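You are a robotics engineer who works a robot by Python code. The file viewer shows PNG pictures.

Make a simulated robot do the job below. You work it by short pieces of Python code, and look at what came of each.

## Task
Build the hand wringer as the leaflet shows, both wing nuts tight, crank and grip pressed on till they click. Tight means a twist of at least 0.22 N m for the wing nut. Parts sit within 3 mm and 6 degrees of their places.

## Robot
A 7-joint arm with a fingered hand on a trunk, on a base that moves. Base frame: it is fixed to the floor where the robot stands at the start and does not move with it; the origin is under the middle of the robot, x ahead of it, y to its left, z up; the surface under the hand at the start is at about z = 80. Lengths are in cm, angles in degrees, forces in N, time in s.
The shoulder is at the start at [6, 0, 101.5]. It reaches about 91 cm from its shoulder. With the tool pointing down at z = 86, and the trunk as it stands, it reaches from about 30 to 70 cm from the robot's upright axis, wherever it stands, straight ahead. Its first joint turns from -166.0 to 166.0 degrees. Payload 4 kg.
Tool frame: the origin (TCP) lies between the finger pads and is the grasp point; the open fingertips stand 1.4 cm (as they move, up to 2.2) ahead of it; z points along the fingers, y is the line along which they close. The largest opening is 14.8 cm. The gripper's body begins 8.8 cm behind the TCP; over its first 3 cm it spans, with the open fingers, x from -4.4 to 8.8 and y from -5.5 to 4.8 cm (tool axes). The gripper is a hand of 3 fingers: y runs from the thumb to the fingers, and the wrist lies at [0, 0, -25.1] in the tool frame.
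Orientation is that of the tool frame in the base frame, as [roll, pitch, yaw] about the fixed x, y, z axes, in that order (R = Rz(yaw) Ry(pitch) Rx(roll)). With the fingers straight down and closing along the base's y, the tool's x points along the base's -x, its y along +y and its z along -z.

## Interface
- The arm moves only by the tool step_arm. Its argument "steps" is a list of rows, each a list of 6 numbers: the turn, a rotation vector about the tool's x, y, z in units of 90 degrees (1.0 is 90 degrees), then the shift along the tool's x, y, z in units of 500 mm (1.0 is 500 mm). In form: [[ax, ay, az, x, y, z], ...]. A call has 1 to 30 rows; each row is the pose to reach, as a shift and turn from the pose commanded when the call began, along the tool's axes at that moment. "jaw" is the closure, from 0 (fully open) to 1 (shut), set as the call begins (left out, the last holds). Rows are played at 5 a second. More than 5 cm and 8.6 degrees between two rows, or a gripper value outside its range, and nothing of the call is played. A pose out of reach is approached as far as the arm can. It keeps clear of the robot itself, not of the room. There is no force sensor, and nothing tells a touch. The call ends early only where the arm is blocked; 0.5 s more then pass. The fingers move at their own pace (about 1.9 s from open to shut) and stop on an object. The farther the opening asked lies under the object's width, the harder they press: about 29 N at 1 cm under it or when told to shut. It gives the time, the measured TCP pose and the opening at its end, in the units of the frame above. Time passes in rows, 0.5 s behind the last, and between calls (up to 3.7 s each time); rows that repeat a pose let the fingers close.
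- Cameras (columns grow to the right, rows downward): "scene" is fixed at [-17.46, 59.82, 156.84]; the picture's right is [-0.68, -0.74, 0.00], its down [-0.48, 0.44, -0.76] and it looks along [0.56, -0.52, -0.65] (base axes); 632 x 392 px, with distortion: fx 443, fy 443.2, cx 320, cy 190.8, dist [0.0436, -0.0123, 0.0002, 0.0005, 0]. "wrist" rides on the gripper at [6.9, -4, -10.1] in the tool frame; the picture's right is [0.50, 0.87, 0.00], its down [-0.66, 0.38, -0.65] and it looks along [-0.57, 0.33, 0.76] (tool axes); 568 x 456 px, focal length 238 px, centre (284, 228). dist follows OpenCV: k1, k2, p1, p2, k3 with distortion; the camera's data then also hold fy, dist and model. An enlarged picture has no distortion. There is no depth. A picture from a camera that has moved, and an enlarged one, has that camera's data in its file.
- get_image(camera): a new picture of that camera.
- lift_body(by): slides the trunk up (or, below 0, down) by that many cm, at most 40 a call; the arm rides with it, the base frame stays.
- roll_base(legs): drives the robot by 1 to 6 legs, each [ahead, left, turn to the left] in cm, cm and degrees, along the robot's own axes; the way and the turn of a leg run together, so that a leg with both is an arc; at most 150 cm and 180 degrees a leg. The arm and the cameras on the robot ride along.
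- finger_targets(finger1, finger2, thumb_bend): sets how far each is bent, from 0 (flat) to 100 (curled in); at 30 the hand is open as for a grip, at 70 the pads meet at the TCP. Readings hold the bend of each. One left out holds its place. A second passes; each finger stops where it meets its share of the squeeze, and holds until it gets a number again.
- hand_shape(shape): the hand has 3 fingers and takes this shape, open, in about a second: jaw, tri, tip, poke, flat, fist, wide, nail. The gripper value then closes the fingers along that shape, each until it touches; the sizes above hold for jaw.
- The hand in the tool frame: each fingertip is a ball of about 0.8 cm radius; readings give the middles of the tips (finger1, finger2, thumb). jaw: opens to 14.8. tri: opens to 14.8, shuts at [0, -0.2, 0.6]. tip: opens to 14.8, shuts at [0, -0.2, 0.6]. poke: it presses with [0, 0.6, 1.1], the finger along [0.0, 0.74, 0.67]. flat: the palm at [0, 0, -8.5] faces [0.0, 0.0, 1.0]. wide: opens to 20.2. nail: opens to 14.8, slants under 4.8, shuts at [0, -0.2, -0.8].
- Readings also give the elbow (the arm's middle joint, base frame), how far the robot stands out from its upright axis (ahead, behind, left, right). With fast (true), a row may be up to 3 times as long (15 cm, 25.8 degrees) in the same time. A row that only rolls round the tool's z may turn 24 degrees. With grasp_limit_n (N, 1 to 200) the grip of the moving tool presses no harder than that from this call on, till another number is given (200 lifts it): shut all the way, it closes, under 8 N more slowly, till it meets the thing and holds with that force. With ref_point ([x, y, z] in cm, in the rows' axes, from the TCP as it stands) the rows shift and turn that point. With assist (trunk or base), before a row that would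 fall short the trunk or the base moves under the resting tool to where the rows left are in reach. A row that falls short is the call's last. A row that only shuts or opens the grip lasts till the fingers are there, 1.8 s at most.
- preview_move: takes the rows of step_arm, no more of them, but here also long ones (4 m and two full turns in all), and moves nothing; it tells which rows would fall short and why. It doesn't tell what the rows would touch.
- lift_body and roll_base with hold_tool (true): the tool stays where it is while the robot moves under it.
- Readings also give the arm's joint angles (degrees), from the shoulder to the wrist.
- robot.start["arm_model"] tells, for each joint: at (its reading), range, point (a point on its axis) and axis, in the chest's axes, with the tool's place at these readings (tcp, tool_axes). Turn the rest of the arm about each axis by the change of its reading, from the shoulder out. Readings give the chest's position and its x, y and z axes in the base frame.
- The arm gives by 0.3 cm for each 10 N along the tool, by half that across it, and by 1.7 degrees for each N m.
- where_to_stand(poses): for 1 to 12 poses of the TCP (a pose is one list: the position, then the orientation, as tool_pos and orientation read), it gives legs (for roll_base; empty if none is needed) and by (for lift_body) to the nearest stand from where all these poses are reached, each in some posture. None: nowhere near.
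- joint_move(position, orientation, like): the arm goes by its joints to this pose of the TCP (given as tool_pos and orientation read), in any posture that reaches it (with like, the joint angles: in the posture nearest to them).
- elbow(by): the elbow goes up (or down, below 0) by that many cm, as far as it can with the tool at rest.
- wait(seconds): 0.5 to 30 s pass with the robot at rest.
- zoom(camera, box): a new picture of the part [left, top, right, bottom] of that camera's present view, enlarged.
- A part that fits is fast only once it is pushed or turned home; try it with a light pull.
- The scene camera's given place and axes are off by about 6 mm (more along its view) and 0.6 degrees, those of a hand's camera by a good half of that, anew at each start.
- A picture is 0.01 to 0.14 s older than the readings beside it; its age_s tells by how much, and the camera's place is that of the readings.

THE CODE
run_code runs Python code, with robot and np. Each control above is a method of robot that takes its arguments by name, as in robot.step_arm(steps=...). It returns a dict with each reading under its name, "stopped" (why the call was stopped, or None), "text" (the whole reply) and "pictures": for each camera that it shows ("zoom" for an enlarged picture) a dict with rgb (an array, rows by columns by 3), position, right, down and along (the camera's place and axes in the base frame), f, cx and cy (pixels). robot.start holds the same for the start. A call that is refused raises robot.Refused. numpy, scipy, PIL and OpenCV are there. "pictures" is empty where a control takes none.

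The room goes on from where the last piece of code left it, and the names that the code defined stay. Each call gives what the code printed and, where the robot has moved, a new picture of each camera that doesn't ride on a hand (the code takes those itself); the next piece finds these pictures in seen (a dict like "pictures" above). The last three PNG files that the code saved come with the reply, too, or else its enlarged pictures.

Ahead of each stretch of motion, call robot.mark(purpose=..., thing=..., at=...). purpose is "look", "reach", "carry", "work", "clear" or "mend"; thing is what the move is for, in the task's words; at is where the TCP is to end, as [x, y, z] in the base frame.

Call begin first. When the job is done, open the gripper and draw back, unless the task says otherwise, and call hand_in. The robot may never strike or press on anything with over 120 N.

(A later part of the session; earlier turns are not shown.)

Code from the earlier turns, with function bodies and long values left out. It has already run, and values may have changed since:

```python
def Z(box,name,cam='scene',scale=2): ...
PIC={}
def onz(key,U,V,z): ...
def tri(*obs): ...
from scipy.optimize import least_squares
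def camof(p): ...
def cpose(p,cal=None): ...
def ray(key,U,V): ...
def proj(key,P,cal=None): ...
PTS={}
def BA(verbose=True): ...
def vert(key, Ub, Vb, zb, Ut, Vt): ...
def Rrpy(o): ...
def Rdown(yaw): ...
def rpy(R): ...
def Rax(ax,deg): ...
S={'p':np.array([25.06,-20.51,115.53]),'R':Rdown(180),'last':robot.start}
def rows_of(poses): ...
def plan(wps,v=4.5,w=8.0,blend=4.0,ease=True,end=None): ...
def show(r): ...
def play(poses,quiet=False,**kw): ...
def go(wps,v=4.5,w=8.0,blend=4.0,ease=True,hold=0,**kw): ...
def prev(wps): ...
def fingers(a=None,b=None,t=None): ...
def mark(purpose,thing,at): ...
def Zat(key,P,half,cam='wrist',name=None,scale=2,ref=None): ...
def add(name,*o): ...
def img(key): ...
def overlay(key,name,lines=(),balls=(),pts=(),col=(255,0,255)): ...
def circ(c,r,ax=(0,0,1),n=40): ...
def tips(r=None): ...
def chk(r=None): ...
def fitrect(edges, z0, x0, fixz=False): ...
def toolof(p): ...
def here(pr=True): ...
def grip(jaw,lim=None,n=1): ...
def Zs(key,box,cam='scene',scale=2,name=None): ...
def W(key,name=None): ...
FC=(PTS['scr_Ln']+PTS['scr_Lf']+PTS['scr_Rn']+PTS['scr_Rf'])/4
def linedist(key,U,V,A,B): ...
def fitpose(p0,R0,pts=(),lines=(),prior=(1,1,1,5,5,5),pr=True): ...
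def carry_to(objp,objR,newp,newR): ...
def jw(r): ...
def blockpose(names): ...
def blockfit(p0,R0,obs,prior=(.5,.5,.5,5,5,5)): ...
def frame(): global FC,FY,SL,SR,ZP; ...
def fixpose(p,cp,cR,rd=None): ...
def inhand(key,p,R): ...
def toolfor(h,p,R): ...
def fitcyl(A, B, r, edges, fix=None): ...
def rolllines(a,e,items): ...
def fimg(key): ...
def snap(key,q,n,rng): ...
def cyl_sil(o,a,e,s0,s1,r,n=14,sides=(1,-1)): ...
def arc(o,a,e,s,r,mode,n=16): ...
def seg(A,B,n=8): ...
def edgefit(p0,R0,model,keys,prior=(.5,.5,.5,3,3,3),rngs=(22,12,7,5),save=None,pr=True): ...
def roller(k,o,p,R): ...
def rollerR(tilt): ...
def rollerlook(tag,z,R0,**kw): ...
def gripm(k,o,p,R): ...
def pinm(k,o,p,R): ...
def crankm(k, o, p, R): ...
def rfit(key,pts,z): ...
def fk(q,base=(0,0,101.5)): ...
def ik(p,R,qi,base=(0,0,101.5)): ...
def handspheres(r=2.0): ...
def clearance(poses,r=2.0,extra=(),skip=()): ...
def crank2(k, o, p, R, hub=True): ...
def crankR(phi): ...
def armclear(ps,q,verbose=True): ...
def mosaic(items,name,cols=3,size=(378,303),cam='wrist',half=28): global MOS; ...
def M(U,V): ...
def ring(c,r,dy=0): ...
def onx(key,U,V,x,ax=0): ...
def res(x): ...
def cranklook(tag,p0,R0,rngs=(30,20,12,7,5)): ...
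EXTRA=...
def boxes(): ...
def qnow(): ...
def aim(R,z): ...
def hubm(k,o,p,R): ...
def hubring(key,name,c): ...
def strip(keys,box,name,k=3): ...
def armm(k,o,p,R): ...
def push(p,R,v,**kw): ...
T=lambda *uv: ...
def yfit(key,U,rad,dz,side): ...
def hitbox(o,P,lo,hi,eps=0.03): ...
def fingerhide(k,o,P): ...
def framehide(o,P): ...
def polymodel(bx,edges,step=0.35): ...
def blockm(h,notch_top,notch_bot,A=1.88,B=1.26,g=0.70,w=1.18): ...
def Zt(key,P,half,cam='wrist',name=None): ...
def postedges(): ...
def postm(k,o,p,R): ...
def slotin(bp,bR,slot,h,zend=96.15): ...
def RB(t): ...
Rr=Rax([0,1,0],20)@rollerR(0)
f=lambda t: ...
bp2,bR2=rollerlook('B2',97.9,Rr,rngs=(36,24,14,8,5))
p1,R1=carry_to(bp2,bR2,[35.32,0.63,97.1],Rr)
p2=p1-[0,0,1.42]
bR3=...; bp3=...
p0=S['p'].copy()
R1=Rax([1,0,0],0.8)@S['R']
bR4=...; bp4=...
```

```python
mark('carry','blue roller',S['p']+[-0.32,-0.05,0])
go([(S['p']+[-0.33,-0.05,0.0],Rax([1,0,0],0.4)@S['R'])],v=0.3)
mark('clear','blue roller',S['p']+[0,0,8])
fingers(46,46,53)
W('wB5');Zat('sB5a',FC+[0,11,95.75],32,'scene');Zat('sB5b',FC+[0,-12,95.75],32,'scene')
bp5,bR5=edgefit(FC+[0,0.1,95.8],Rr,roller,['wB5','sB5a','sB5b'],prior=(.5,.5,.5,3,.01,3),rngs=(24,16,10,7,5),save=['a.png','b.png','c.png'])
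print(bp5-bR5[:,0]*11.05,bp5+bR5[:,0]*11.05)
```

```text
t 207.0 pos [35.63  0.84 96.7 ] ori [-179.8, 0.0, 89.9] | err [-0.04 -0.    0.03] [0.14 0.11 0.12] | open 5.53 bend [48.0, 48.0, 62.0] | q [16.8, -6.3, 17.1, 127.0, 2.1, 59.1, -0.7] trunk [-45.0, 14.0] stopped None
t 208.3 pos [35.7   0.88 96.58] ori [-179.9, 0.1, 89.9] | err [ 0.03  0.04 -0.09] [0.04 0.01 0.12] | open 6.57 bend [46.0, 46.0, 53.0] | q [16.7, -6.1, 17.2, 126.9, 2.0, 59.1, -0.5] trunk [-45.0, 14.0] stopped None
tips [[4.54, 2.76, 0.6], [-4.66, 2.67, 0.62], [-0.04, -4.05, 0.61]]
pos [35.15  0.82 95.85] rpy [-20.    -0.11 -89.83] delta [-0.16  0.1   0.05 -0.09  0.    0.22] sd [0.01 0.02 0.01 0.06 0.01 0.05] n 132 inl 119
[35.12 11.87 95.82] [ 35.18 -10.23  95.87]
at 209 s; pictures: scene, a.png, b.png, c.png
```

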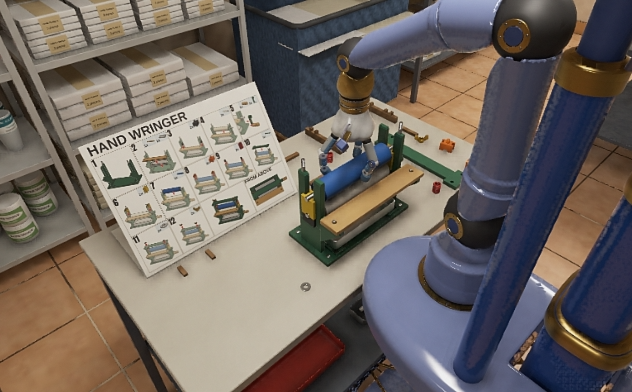

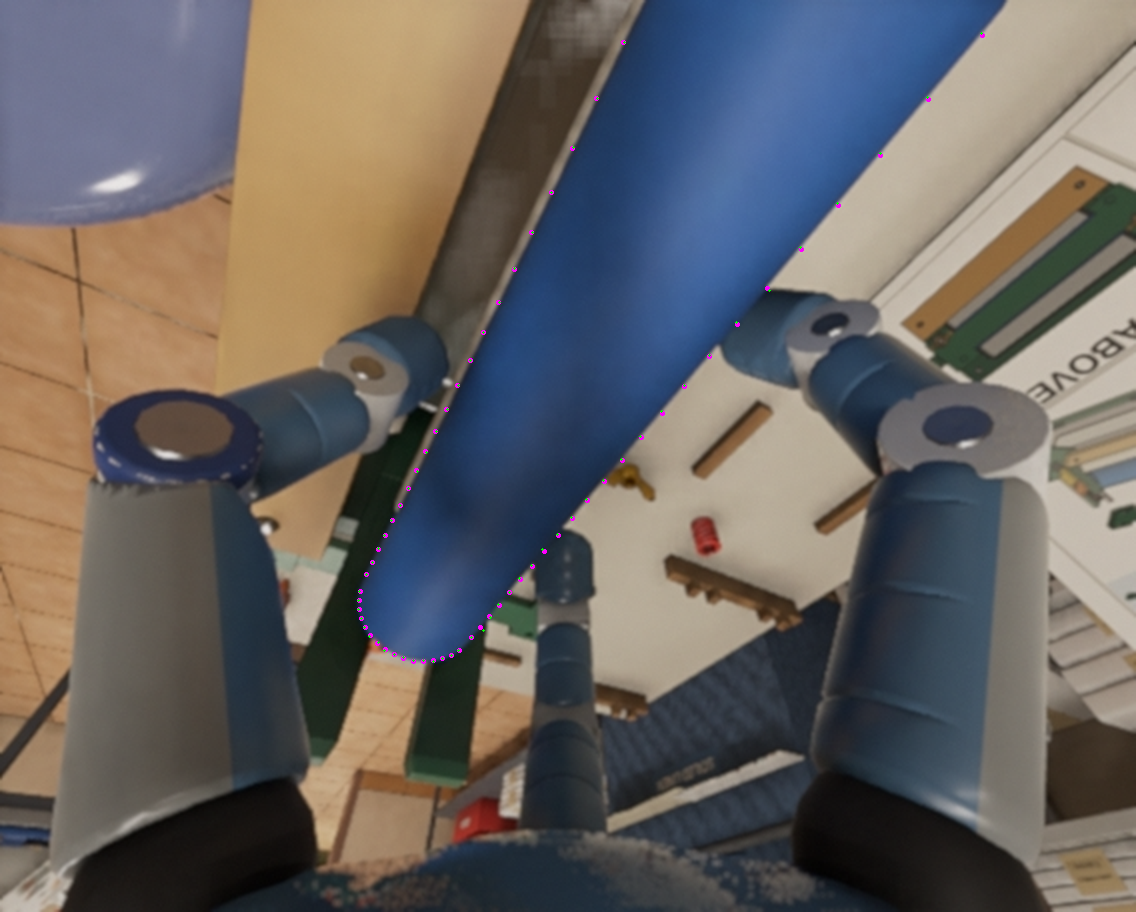

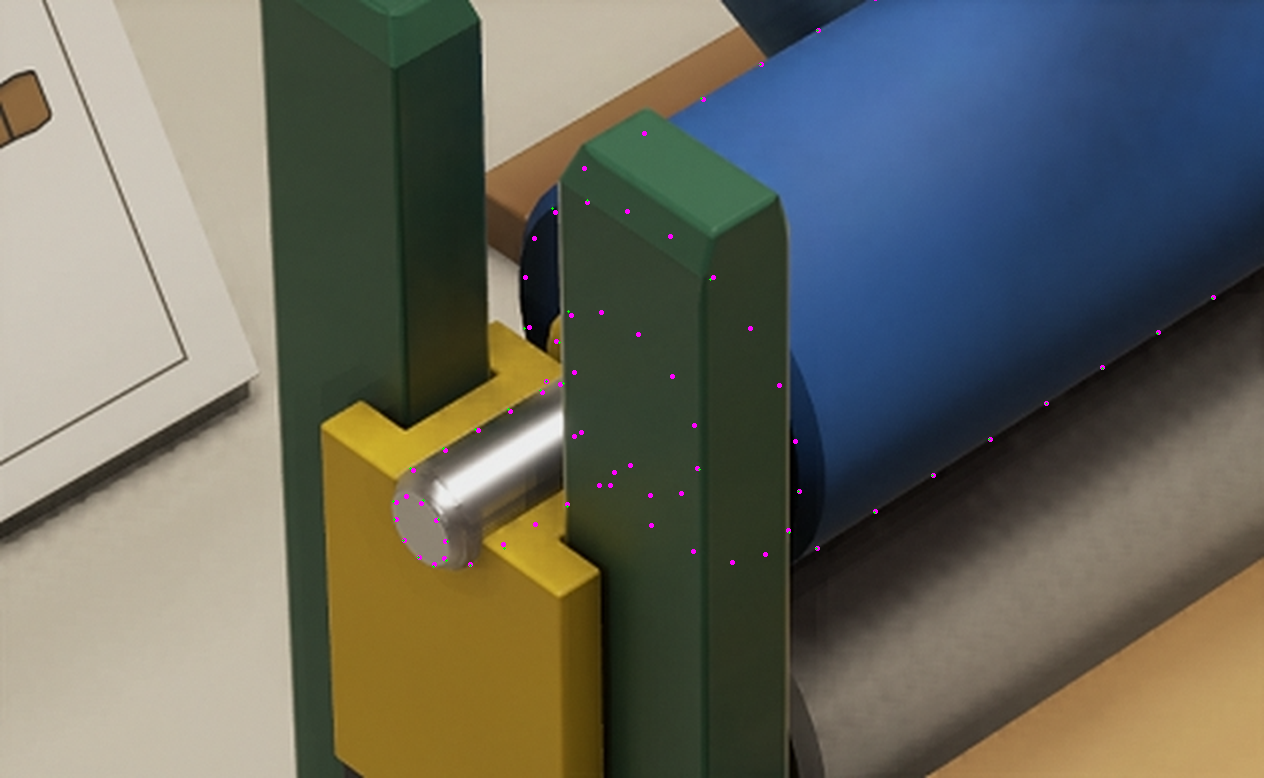

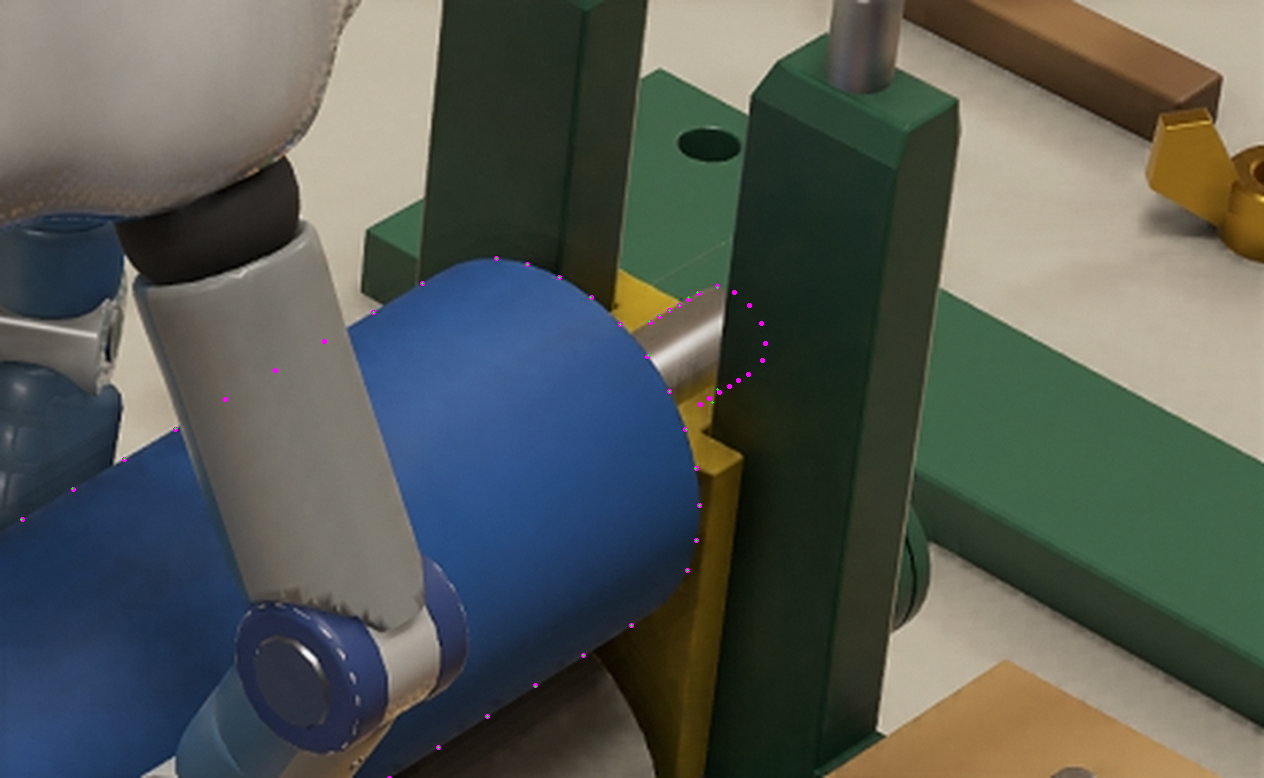

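```python
for k,a,b in (('sB5a',(322,428),(561,598)),('sB3a',(316,420),(552,594))): print(k,onz(k,*a,95.78),onz(k,*b,95.78))
print('blue end',onz('sB5a',421,531,95.72))
Zat('sB5c',SL+[0,1,90.9],22,'scene',name='a.png');Zat('sB5d',SL+[0,1,95.8],22,'scene',name='b.png')
Zat('sB5e',np.array([32,-41,82.]),35,'scene',name='c.png')
```

```text
sB5a [37.1  14.46 95.78] [33.34 14.44 95.78]
sB3a [37.24 14.42 95.78] [33.45 14.46 95.78]
blue end [35.18 14.75 95.72]
at 209 s; pictures: a.png, b.png, c.png
```

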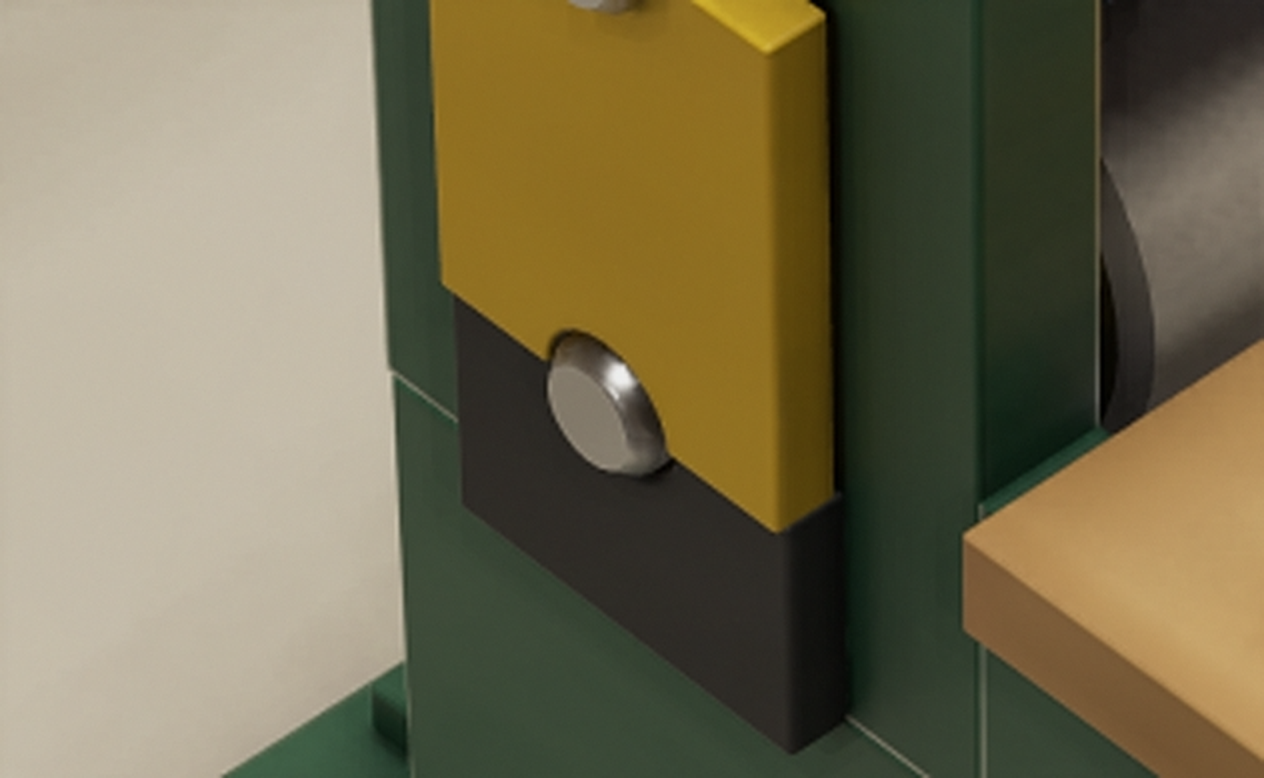

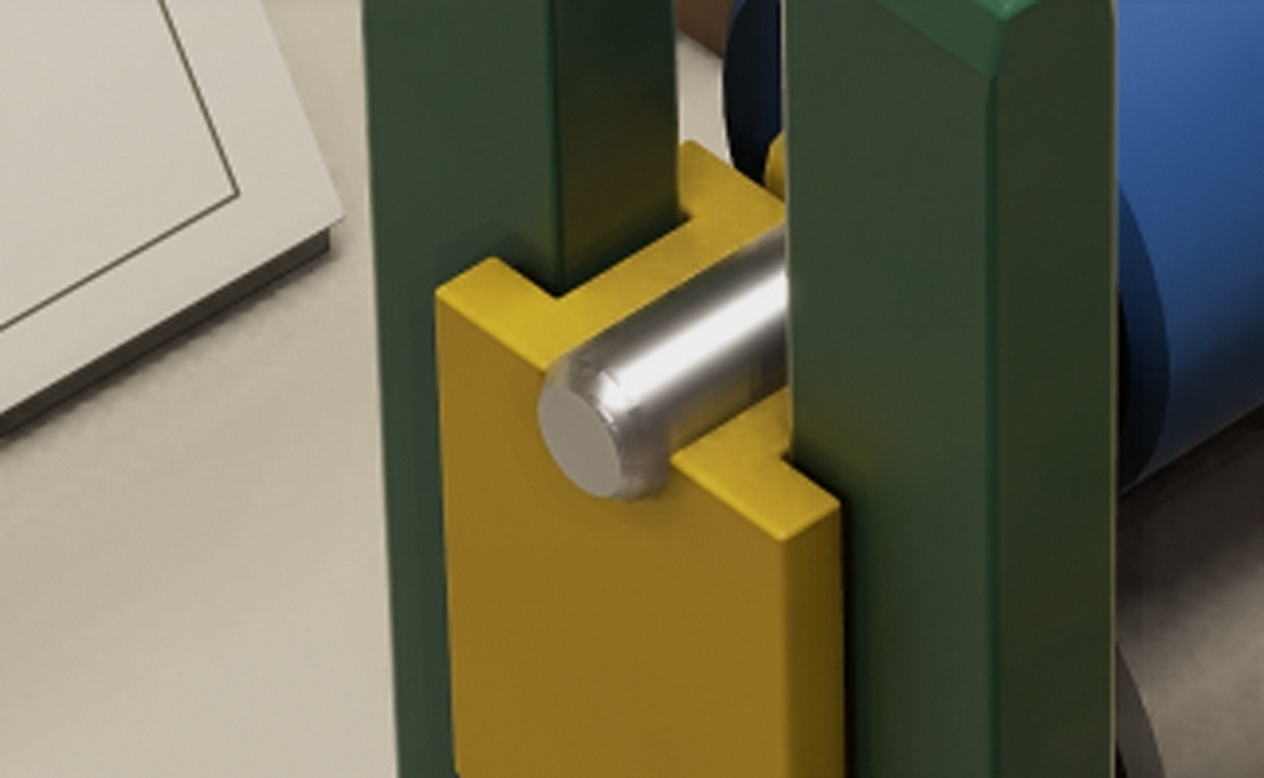

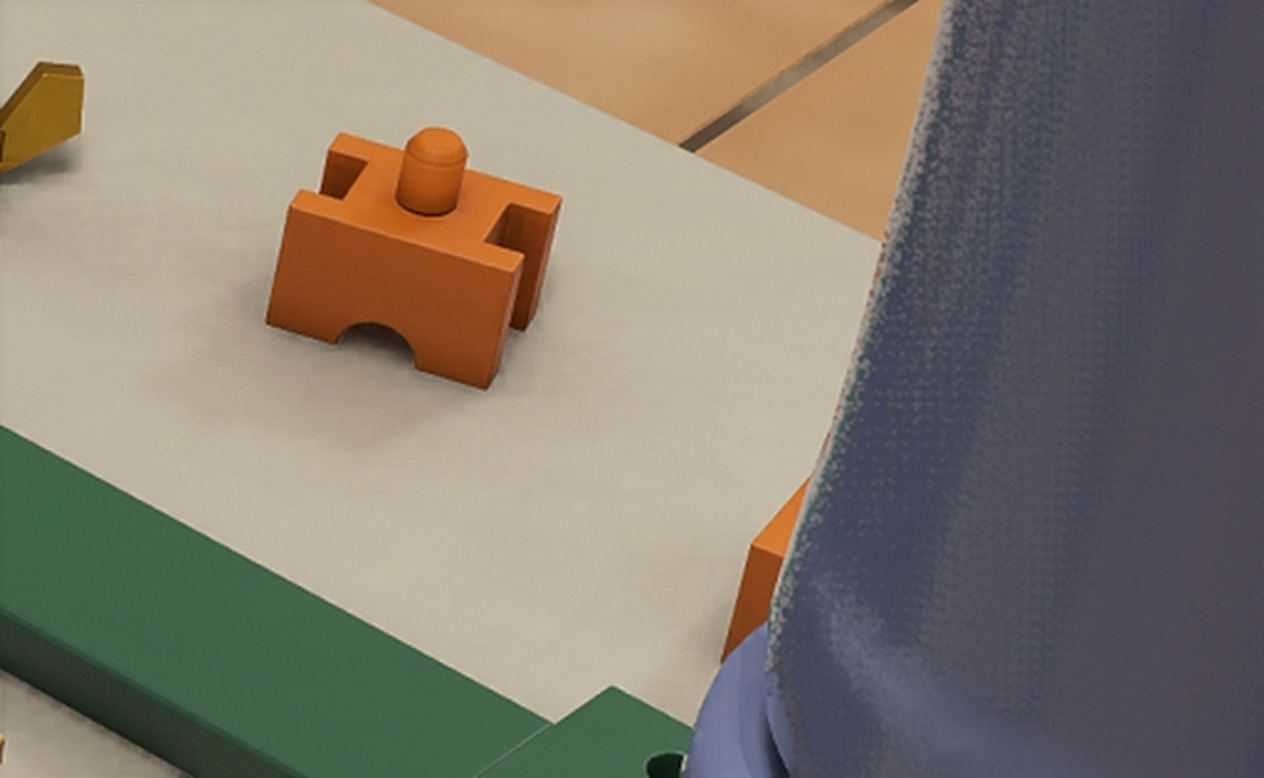

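```python
mark('work','blue roller',S['p']+[0.05,-0.27,0])
fingers(47.3,47.3,57)
go([(S['p']+[0.06,-0.27,0],S['R'])],v=0.2)
Zat('sB6d',SL+[0,1,95.8],22,'scene')
strip(['sB5d','sB6d'],(400,120,1000,620),'a.png',1)
```

```text
t 209.8 pos [35.7   0.88 96.58] ori [-179.9, 0.1, 89.9] | err [ 0.03  0.04 -0.09] [0.04 0.01 0.12] | open 5.87 bend [47.0, 47.0, 56.0] | q [16.7, -6.1, 17.2, 126.9, 2.0, 59.1, -0.5] trunk [-45.0, 14.0] stopped None
tips [[4.34, 2.47, 0.53], [-4.37, 2.46, 0.54], [-0.01, -3.43, 0.6]]
t 210.5 pos [35.79  0.73 96.7 ] ori [-179.8, 0.1, 89.9] | err [0.06 0.16 0.03] [0.04 0.11 0.12] | open 5.88 bend [47.0, 47.0, 57.0] | q [16.8, -6.0, 17.0, 126.7, 2.0, 59.2, -0.8] trunk [-45.0, 14.0] stopped None
at 211 s; pictures: scene, a.png
```

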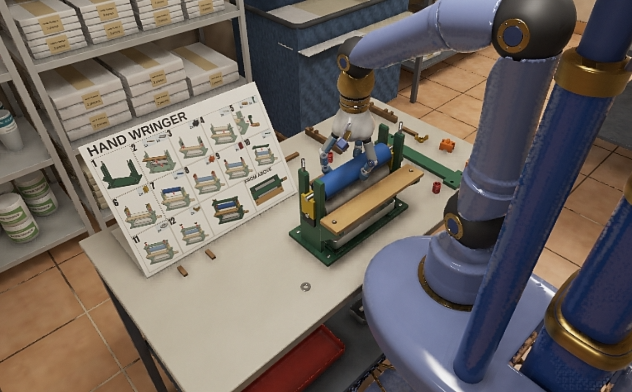

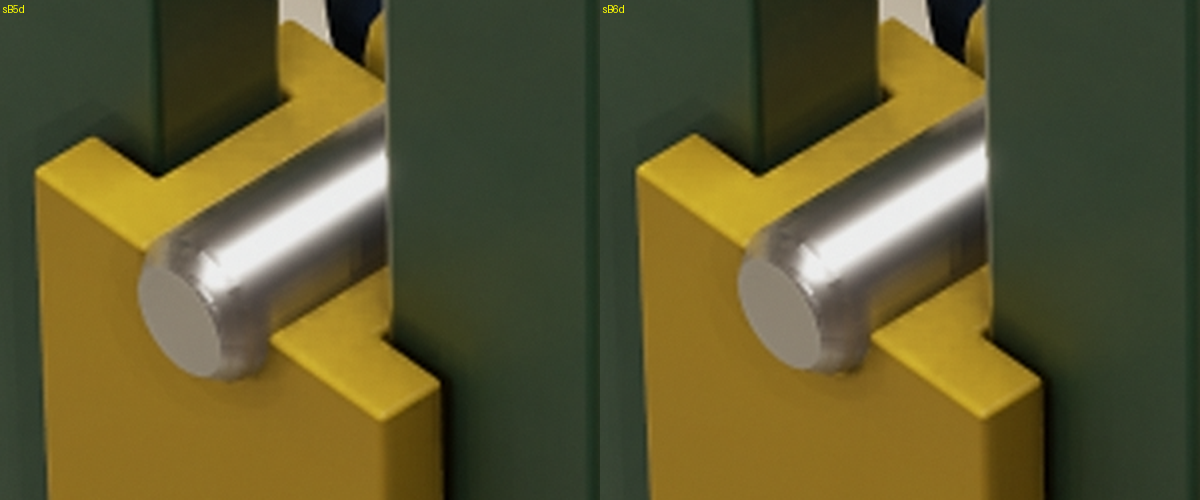

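```python
go([(S['p']+[0.03,-0.15,0],S['R'])],v=0.2)
Zat('sB7d',SL+[0,1,95.8],22,'scene')
strip(['sB5d','sB7d'],(400,120,1000,620),'a.png',1)
```

```text
t 211.0 pos [35.83  0.52 96.69] ori [-179.9, 0.1, 89.8] | err [0.07 0.1  0.02] [0.04 0.01 0.02] | open 5.88 bend [47.0, 48.0, 57.0] | q [17.0, -6.0, 16.8, 126.8, 2.0, 59.1, -1.1] trunk [-45.0, 14.0] stopped None
at 211 s; pictures: scene, a.png
```

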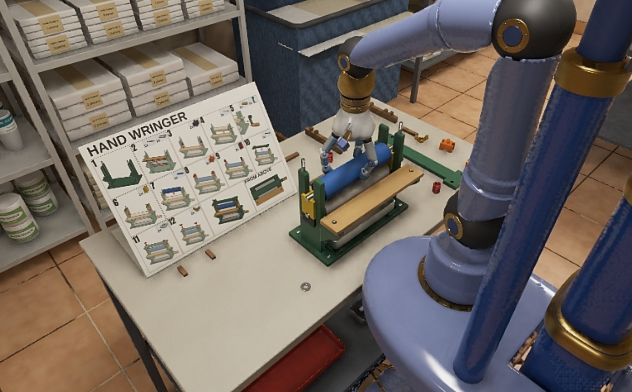

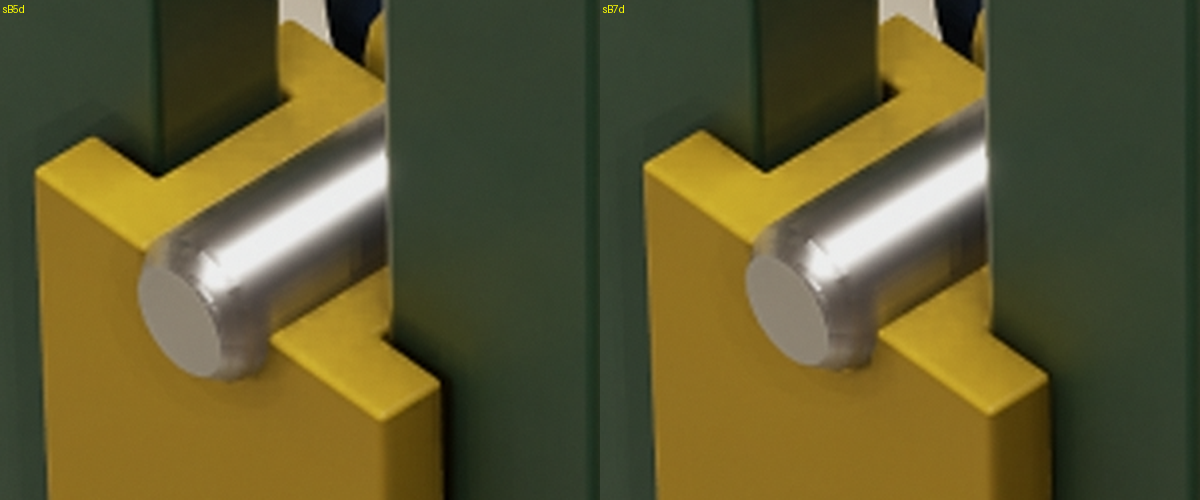

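```python
EXTRA['blue2']=([32.9,-10,93.3],[37.7,11.2,98.2])
O2=(PTS['or2_fm']+PTS['or2_fp'])/2;d=PTS['or2_fp']-PTS['or2_fm'];yaw2=np.degrees(np.arctan2(d[1],d[0]));O2=O2-1.26*Rdown(yaw2)[:,1];print(O2,yaw2)
O1=(PTS['or1_fp']+PTS['or1_nm'])/2;print(O1)
Rg=Rdown(yaw2);G=O2+1.15*Rg[:,1];G[2]=82.3;HV=G+[0,0,4.5]
wps=[(S['p']+[0,0,9.8],Rdown(90)),(np.array([32.5,-19,106.5]),Rdown(94)),(HV+[0,1.5,5],Rg),(HV,Rg,3)]
ps=plan(wps,4.7,8,4);clearance(ps,r=[5.3,5.3,4.1]);r=prev(ps+[(G,Rg)]);o=armclear(ps+[(G,Rg)],qnow(),False)
assert 'every row' in r['text'] and min(a[2] for a in o)>3
mark('clear','blue roller',S['p']+[0,0,9])
fingers(46,46,53)
```

```text
[ 27.25 -40.02  82.45] 99.39062328609809
[ 37.18 -42.33  82.46]
{'cheekR': (3.9, 5), 'studR': (1.7, 5), 'oranges': (1.6, 13), 'blue2': (-0.0, 0)} 14
every row is in reach
fingertips at the last pose, as now bent (base frame): [[30.2, -35.1, 81.7], [31.6, -43.7, 81.7], [25.1, -40.4, 81.6]]
t 212.1 pos [35.8   0.37 96.51] ori [-179.8, 0.1, 89.9] | err [ 0.04 -0.05 -0.16] [0.04 0.11 0.12] | open 6.58 bend [46.0, 46.0, 53.0] | q [17.0, -6.0, 16.8, 126.9, 1.9, 59.0, -1.2] trunk [-45.0, 14.0] stopped None
tips [[4.54, 2.62, 0.67], [-4.59, 2.65, 0.57], [0.04, -3.98, 0.56]]
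at 212 s; pictures: scene
```

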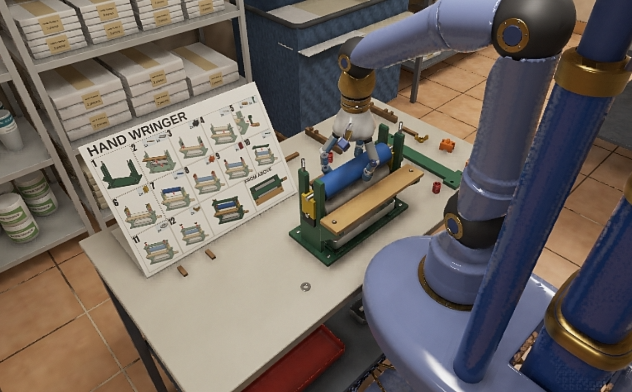

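```python
mark('reach','orange block',G)
play(ps,grasp_limit_n=10)
fingers(64,64,52.5)
HO=2.39
_om=blockm(HO,False,True)
def orangem(k,o,p,R):
    m=_om(k,o,p,R);P=np.array([a for a,b in m]);h=hitbox(R.T@(o-p),(P-p)@R,[-.45,-.45,0],[.45,.45,1.3],-0.05)
    return [x for x,hh in zip(m,h) if not hh]
Zt('o0w',O2+[0,0,-1],70);Zt('o0s',O2+[0,0,-1],25,'scene')
op,oR=edgefit(O2,Rax([0,0,1],yaw2),orangem,['o0w'],prior=(.3,.3,.03,.3,.3,3),rngs=(24,16,10,7,5),save=['a.png']);img('o0s').save('b.png')
```

```text
t 215.3 pos [ 28.39 -39.86  86.51] ori [-180.0, -0.1, 99.2] | err [ 0.01 -0.03 -0.29] [ 0.1   0.02 -0.19] | open 6.51 bend [46.0, 46.0, 53.0] | q [49.9, 27.9, -13.8, 102.6, 8.3, 50.6, -76.7] trunk [-45.0, 14.0] stopped None
t 216.6 pos [ 28.39 -39.84  86.53] ori [179.9, 0.0, 99.2] | err [ 0.01 -0.01 -0.27] [ 0.02 -0.1  -0.19] | open 5.24 bend [54.0, 54.0, 52.0] | q [49.9, 27.8, -13.8, 102.8, 8.3, 50.4, -76.7] trunk [-45.0, 14.0] stopped None
tips [[3.19, 1.82, 0.81], [-3.14, 1.8, 0.78], [-0.03, -4.18, 0.65]]
pos [ 27.22 -39.97  82.51] rpy [ 0.04  0.19 99.31] delta [-0.03  0.05  0.05 -0.19  0.01 -0.08] sd [0.01 0.01 0.03 0.25 0.19 0.14] n 93 inl 92
at 217 s; pictures: scene, a.png, b.png
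```

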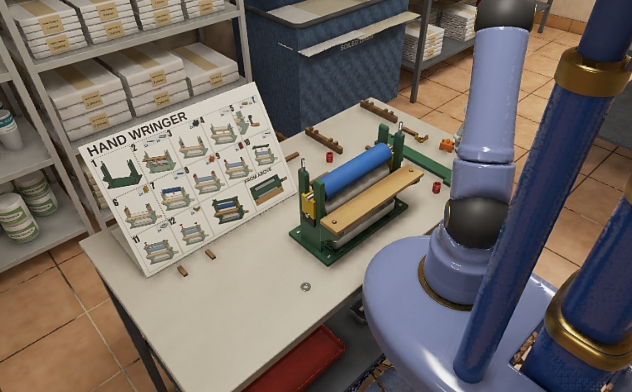

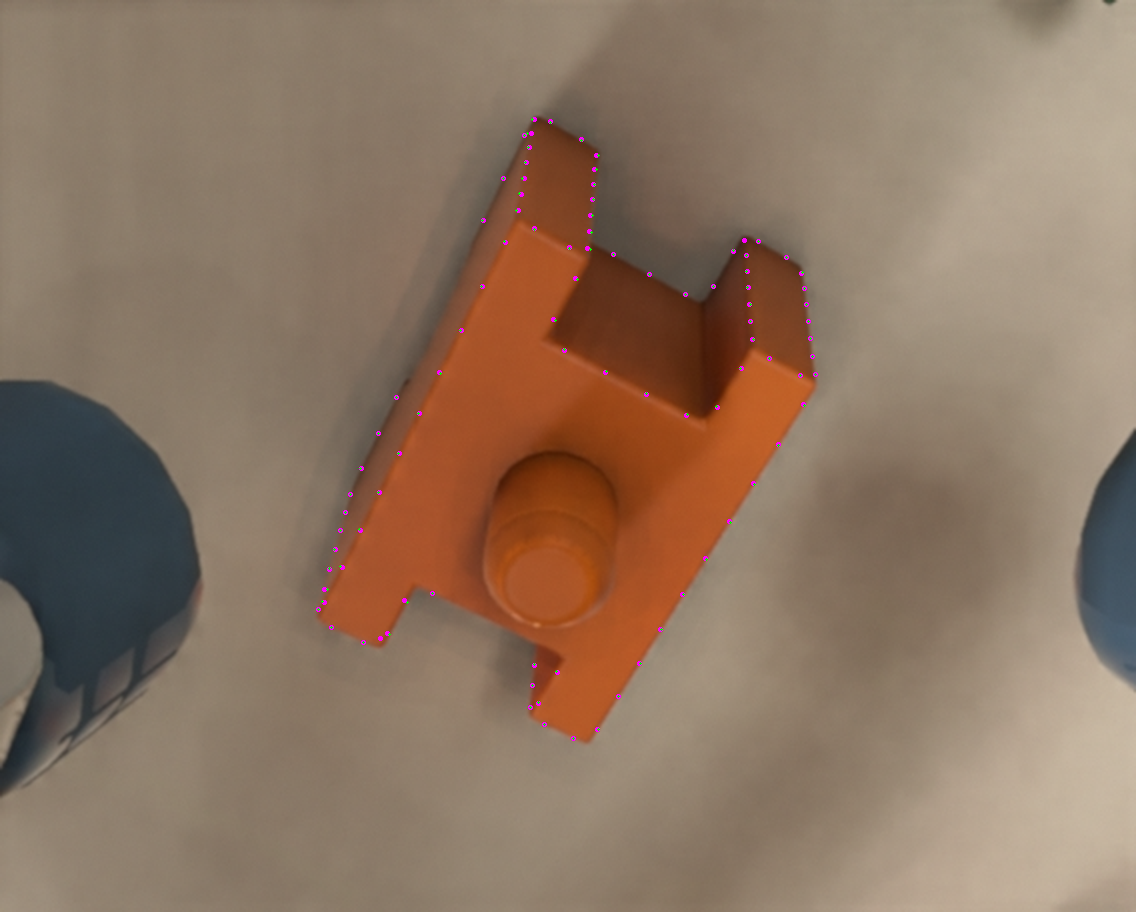

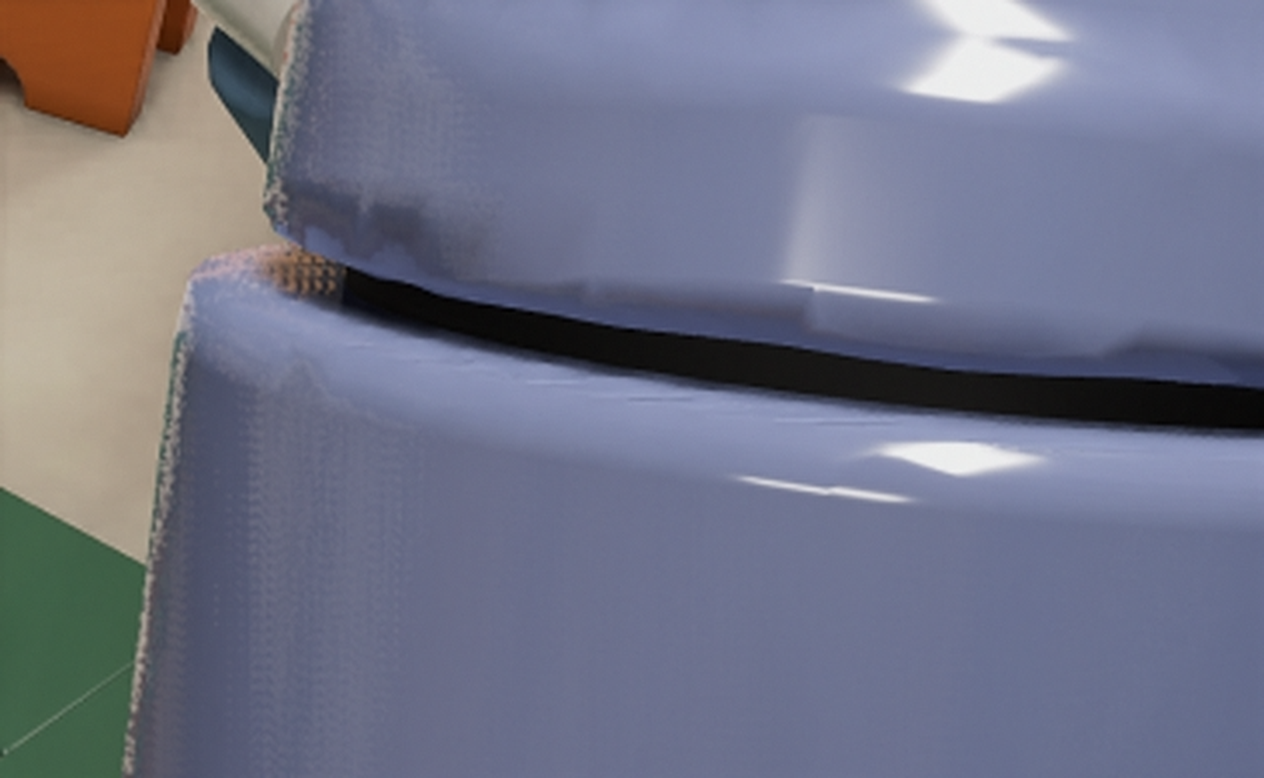

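```python
Rg=Rdown(rpy(oR)[2]);G=op+1.15*Rg[:,1];G[2]=82.4
go([(G+[0,0,2.0],Rg),(G,Rg,1.3)],v=2.0,blend=0.5)
fingers(67.3,67.3,63)
Zt('o1w',op+[0,0,-1],70)
op1,oR1=edgefit(op,oR,orangem,['o1w'],prior=(.3,.3,.2,3,3,3),rngs=(24,16,10,7,5),save=['a.png'])
HOr=inhand('o1w',op1,oR1);print(HOr)
```

```text
t 217.7 pos [ 28.34 -39.75  82.31] ori [-180.0, -0.1, 99.2] | err [-0.02  0.03 -0.09] [ 0.1   0.02 -0.11] | open 3.91 bend [64.0, 63.0, 52.0] | q [50.6, 32.1, -12.7, 104.8, 9.6, 44.3, -77.6] trunk [-45.0, 14.0] stopped None
t 219.0 pos [ 28.47 -39.8   82.38] ori [179.9, 0.0, 99.2] | err [ 0.11 -0.02 -0.02] [ 0.02 -0.1  -0.11] | open 2.4 bend [66.0, 66.0, 61.0] | q [50.6, 32.0, -12.7, 104.8, 9.6, 44.3, -77.6] trunk [-45.0, 14.0] stopped None
tips [[1.16, 0.96, 0.73], [-1.21, 0.95, 0.62], [0.03, -2.82, 0.71]]
pos [ 27.39 -40.05  82.45] rpy [ 0.11  0.41 99.59] delta [ 0.17 -0.08 -0.05 -0.23  0.04  0.28] sd [0.01 0.02 0.03 0.3  0.31 0.19] n 78 inl 78
(array([-0.09, -1.03, -0.08]), array([[ 1.  , -0.01,  0.01],
       [-0.01, -1.  ,  0.  ],
       [ 0.01, -0.  , -1.  ]]))
at 219 s; pictures: scene, a.png
```

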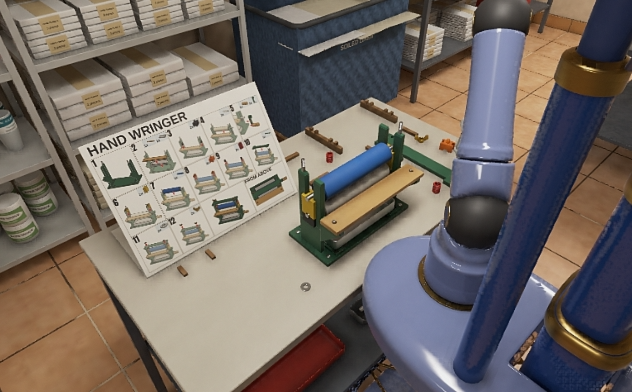

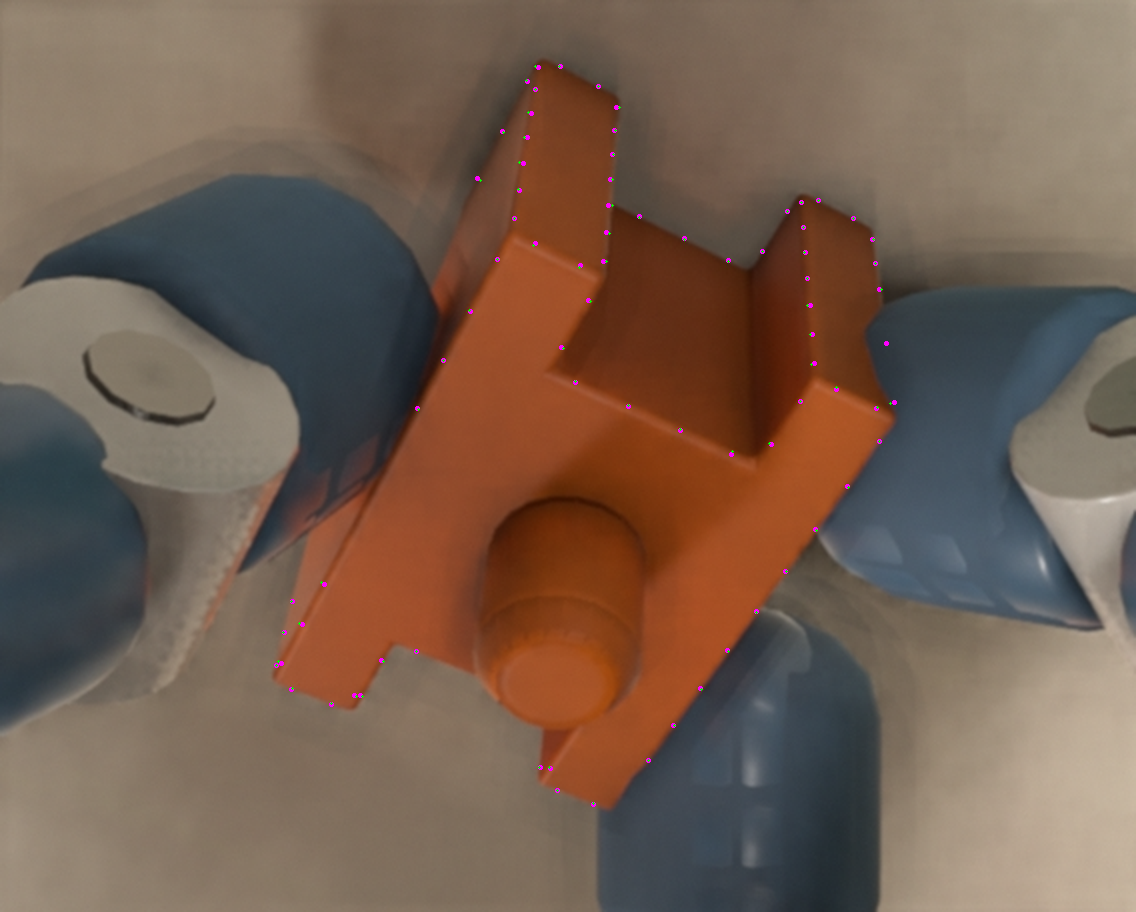

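```python
R180=Rax([0,0,1],180)
tgt=np.array([SR[0],SR[1],ZP+0.6+HO])
ph,Rh=toolfor(HOr,tgt,R180)
wps=[(S['p']+[0.5,1.5,7],Rdown(112)),(np.array([34,-20,107.3]),Rdown(168)),(ph+[0,0,3.3],Rh),(ph,Rh,2)]
ps=plan(wps,4.4,8.3,3)
exo=lambda H:[(H[0]+H[1]@np.array([x,y,z]),0.3) for x in (-1.58,1.58) for y in (-.97,.97) for z in (-.3,-1.2,-2.1)]
clearance(ps,r=[1.5,1.5,2.9],extra=exo(HOr),skip=('oranges',));r=prev(ps+[(ph-[0,0,4.5],Rh)]);o=armclear(ps,qnow(),False)
assert 'every row' in r['text'] and min(a[2] for a in o)>3
mark('carry','orange block',ph-[0,0,4.4])
play(ps)
Zt('o2w',tgt+[0,0,-2],85);Zt('o2s',tgt+[0,0,-2],28,'scene')
op2,oR2=edgefit(tgt,R180,orangem,['o2w','o2s'],prior=(.3,.3,.2,3,3,3),rngs=(24,16,10,7,5),save=['a.png','b.png'])
print('bottom',op2+oR2@[0,0,-HO],SR,inhand('o2w',op2,oR2))
```

```text
{'cheekR': (0.6, 12), 'studR': (0.3, 11), 'table': (2.4, 0), 'bar': (2.4, 0), 'blue2': (3.5, 12)} 13
every row is in reach
fingertips at the last pose, as now bent (base frame): [[34.0, -10.0, 98.7], [36.4, -10.0, 98.8], [35.2, -13.7, 98.7]]
t 222.0 pos [ 35.19 -10.87 103.75] ori [179.7, -0.4, 179.5] | err [-0.03 -0.02 -0.18] [ 0.16  0.01 -0.16] | open 2.35 bend [66.0, 66.0, 61.0] | q [29.9, -7.1, 8.8, 114.8, 1.2, 72.8, -111.0] trunk [-45.0, 14.0] stopped None
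pos [ 35.31 -11.84 103.87] rpy [  0.25  -0.62 179.57] delta [ 0.01  0.04 -0.14 -0.25  0.62 -0.43] sd [0.01 0.01 0.01 0.36 0.27 0.23] n 106 inl 101
bottom [ 35.29 -11.85 101.48] [ 35.31 -11.88   0.  ] (array([-0.17, -1.  , -0.05]), array([[ 1.  , -0.  , -0.  ],
       [-0.  , -1.  ,  0.01],
       [-0.  , -0.01, -1.  ]]))
at 222 s; pictures: scene, a.png, b.png
```

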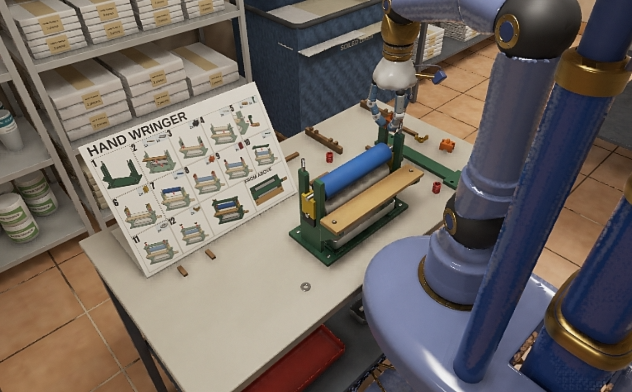

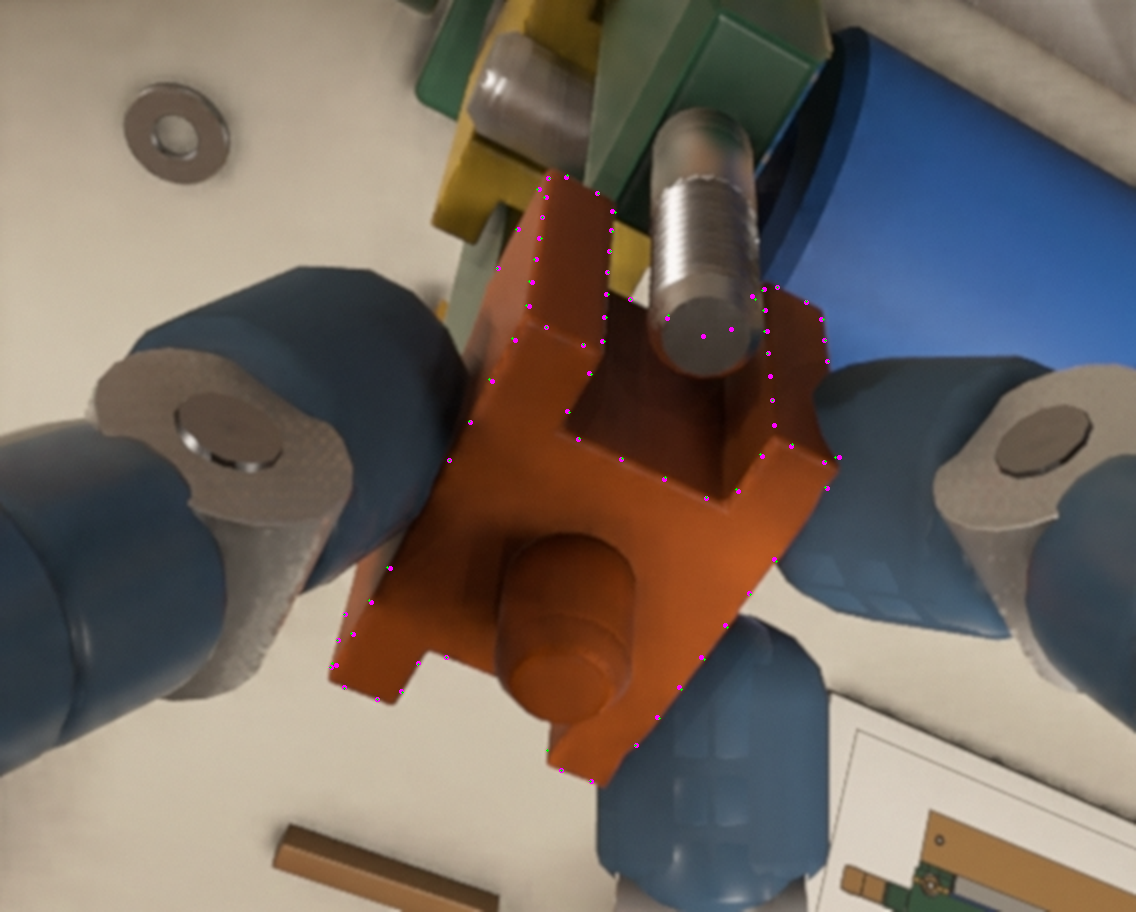

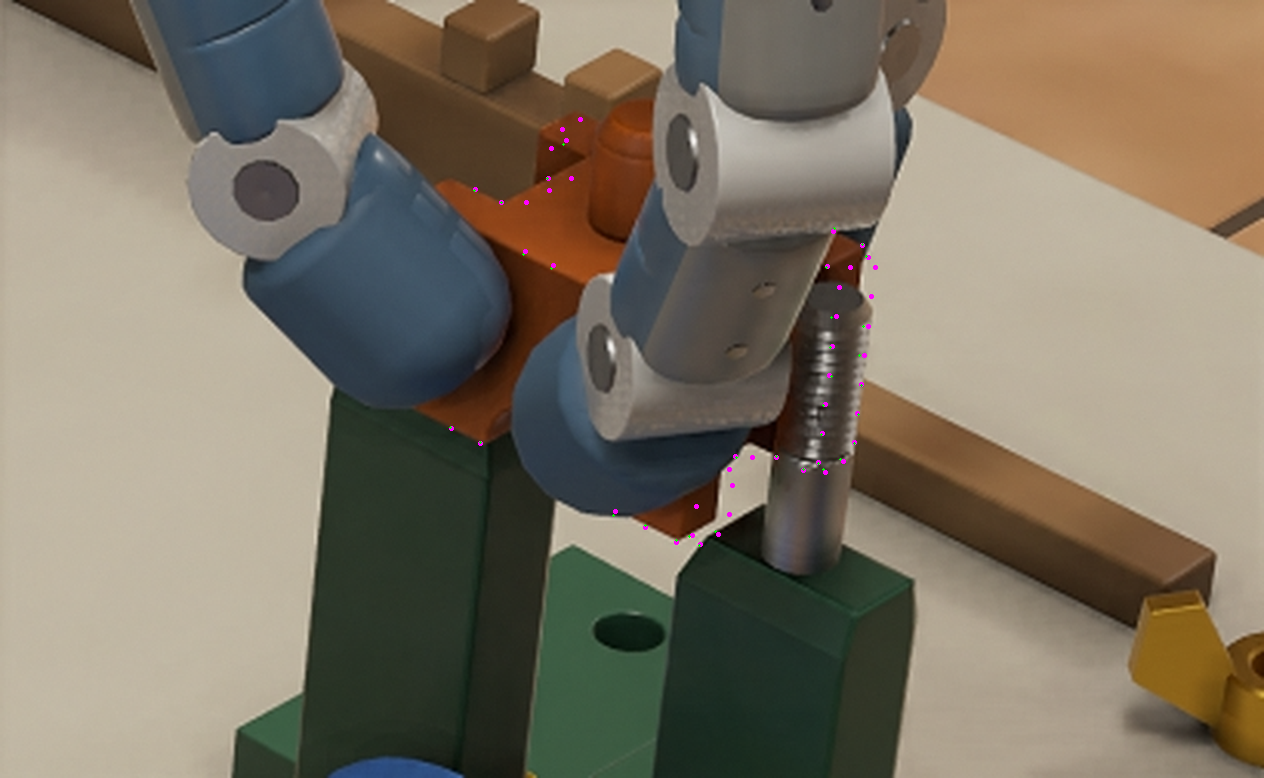

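```python
def resect(key,obs,others=(),sp=0.12,sr=0.15):
    P=PIC[key]
    def res(x):
        P['dp']=x;r=[]
        for Q,U,V in obs:
            o,_=cpose(P);s=max(2.0,0.03*P['f']*P['scale']/np.linalg.norm(np.array(Q)-o));r+=list((proj(key,np.array(Q,float))-[U,V])/s)
        return np.concatenate([r,x[:3]/sp,x[3:]/sr])
    s=least_squares(res,np.zeros(6));res(s.x)
    for k in others: PIC[k]['dp']=s.x
    print('dp',s.x,s.fun[:-6].round(1))
print(proj('o2w',PTS['studR']),proj('o2w',PTS['washR']))
resect('o2w',[(PTS['studR'],703,335),(PTS['washR'],176,133)])
op2,oR2=edgefit(op2,oR2,orangem,['o2w','o2s'],prior=(.3,.3,.2,3,3,3),rngs=(16,10,7,5),save=['a.png','b.png'])
print('bottom',op2+oR2@[0,0,-HO],SR)
```

```text
[710.42 358.54] [178.7  143.06]
dp [ 0.08  0.1   0.06  0.03 -0.08  0.02] [ 0.1  0.1 -0.1  0.2]
pos [ 35.39 -11.74 103.95] rpy [  0.22  -0.46 179.56] delta [ 0.08  0.09  0.09  0.03 -0.16 -0.01] sd [0.01 0.01 0.01 0.34 0.25 0.19] n 115 inl 111
bottom [ 35.37 -11.75 101.56] [ 35.31 -11.88   0.  ]
at 222 s; pictures: a.png, b.png
```

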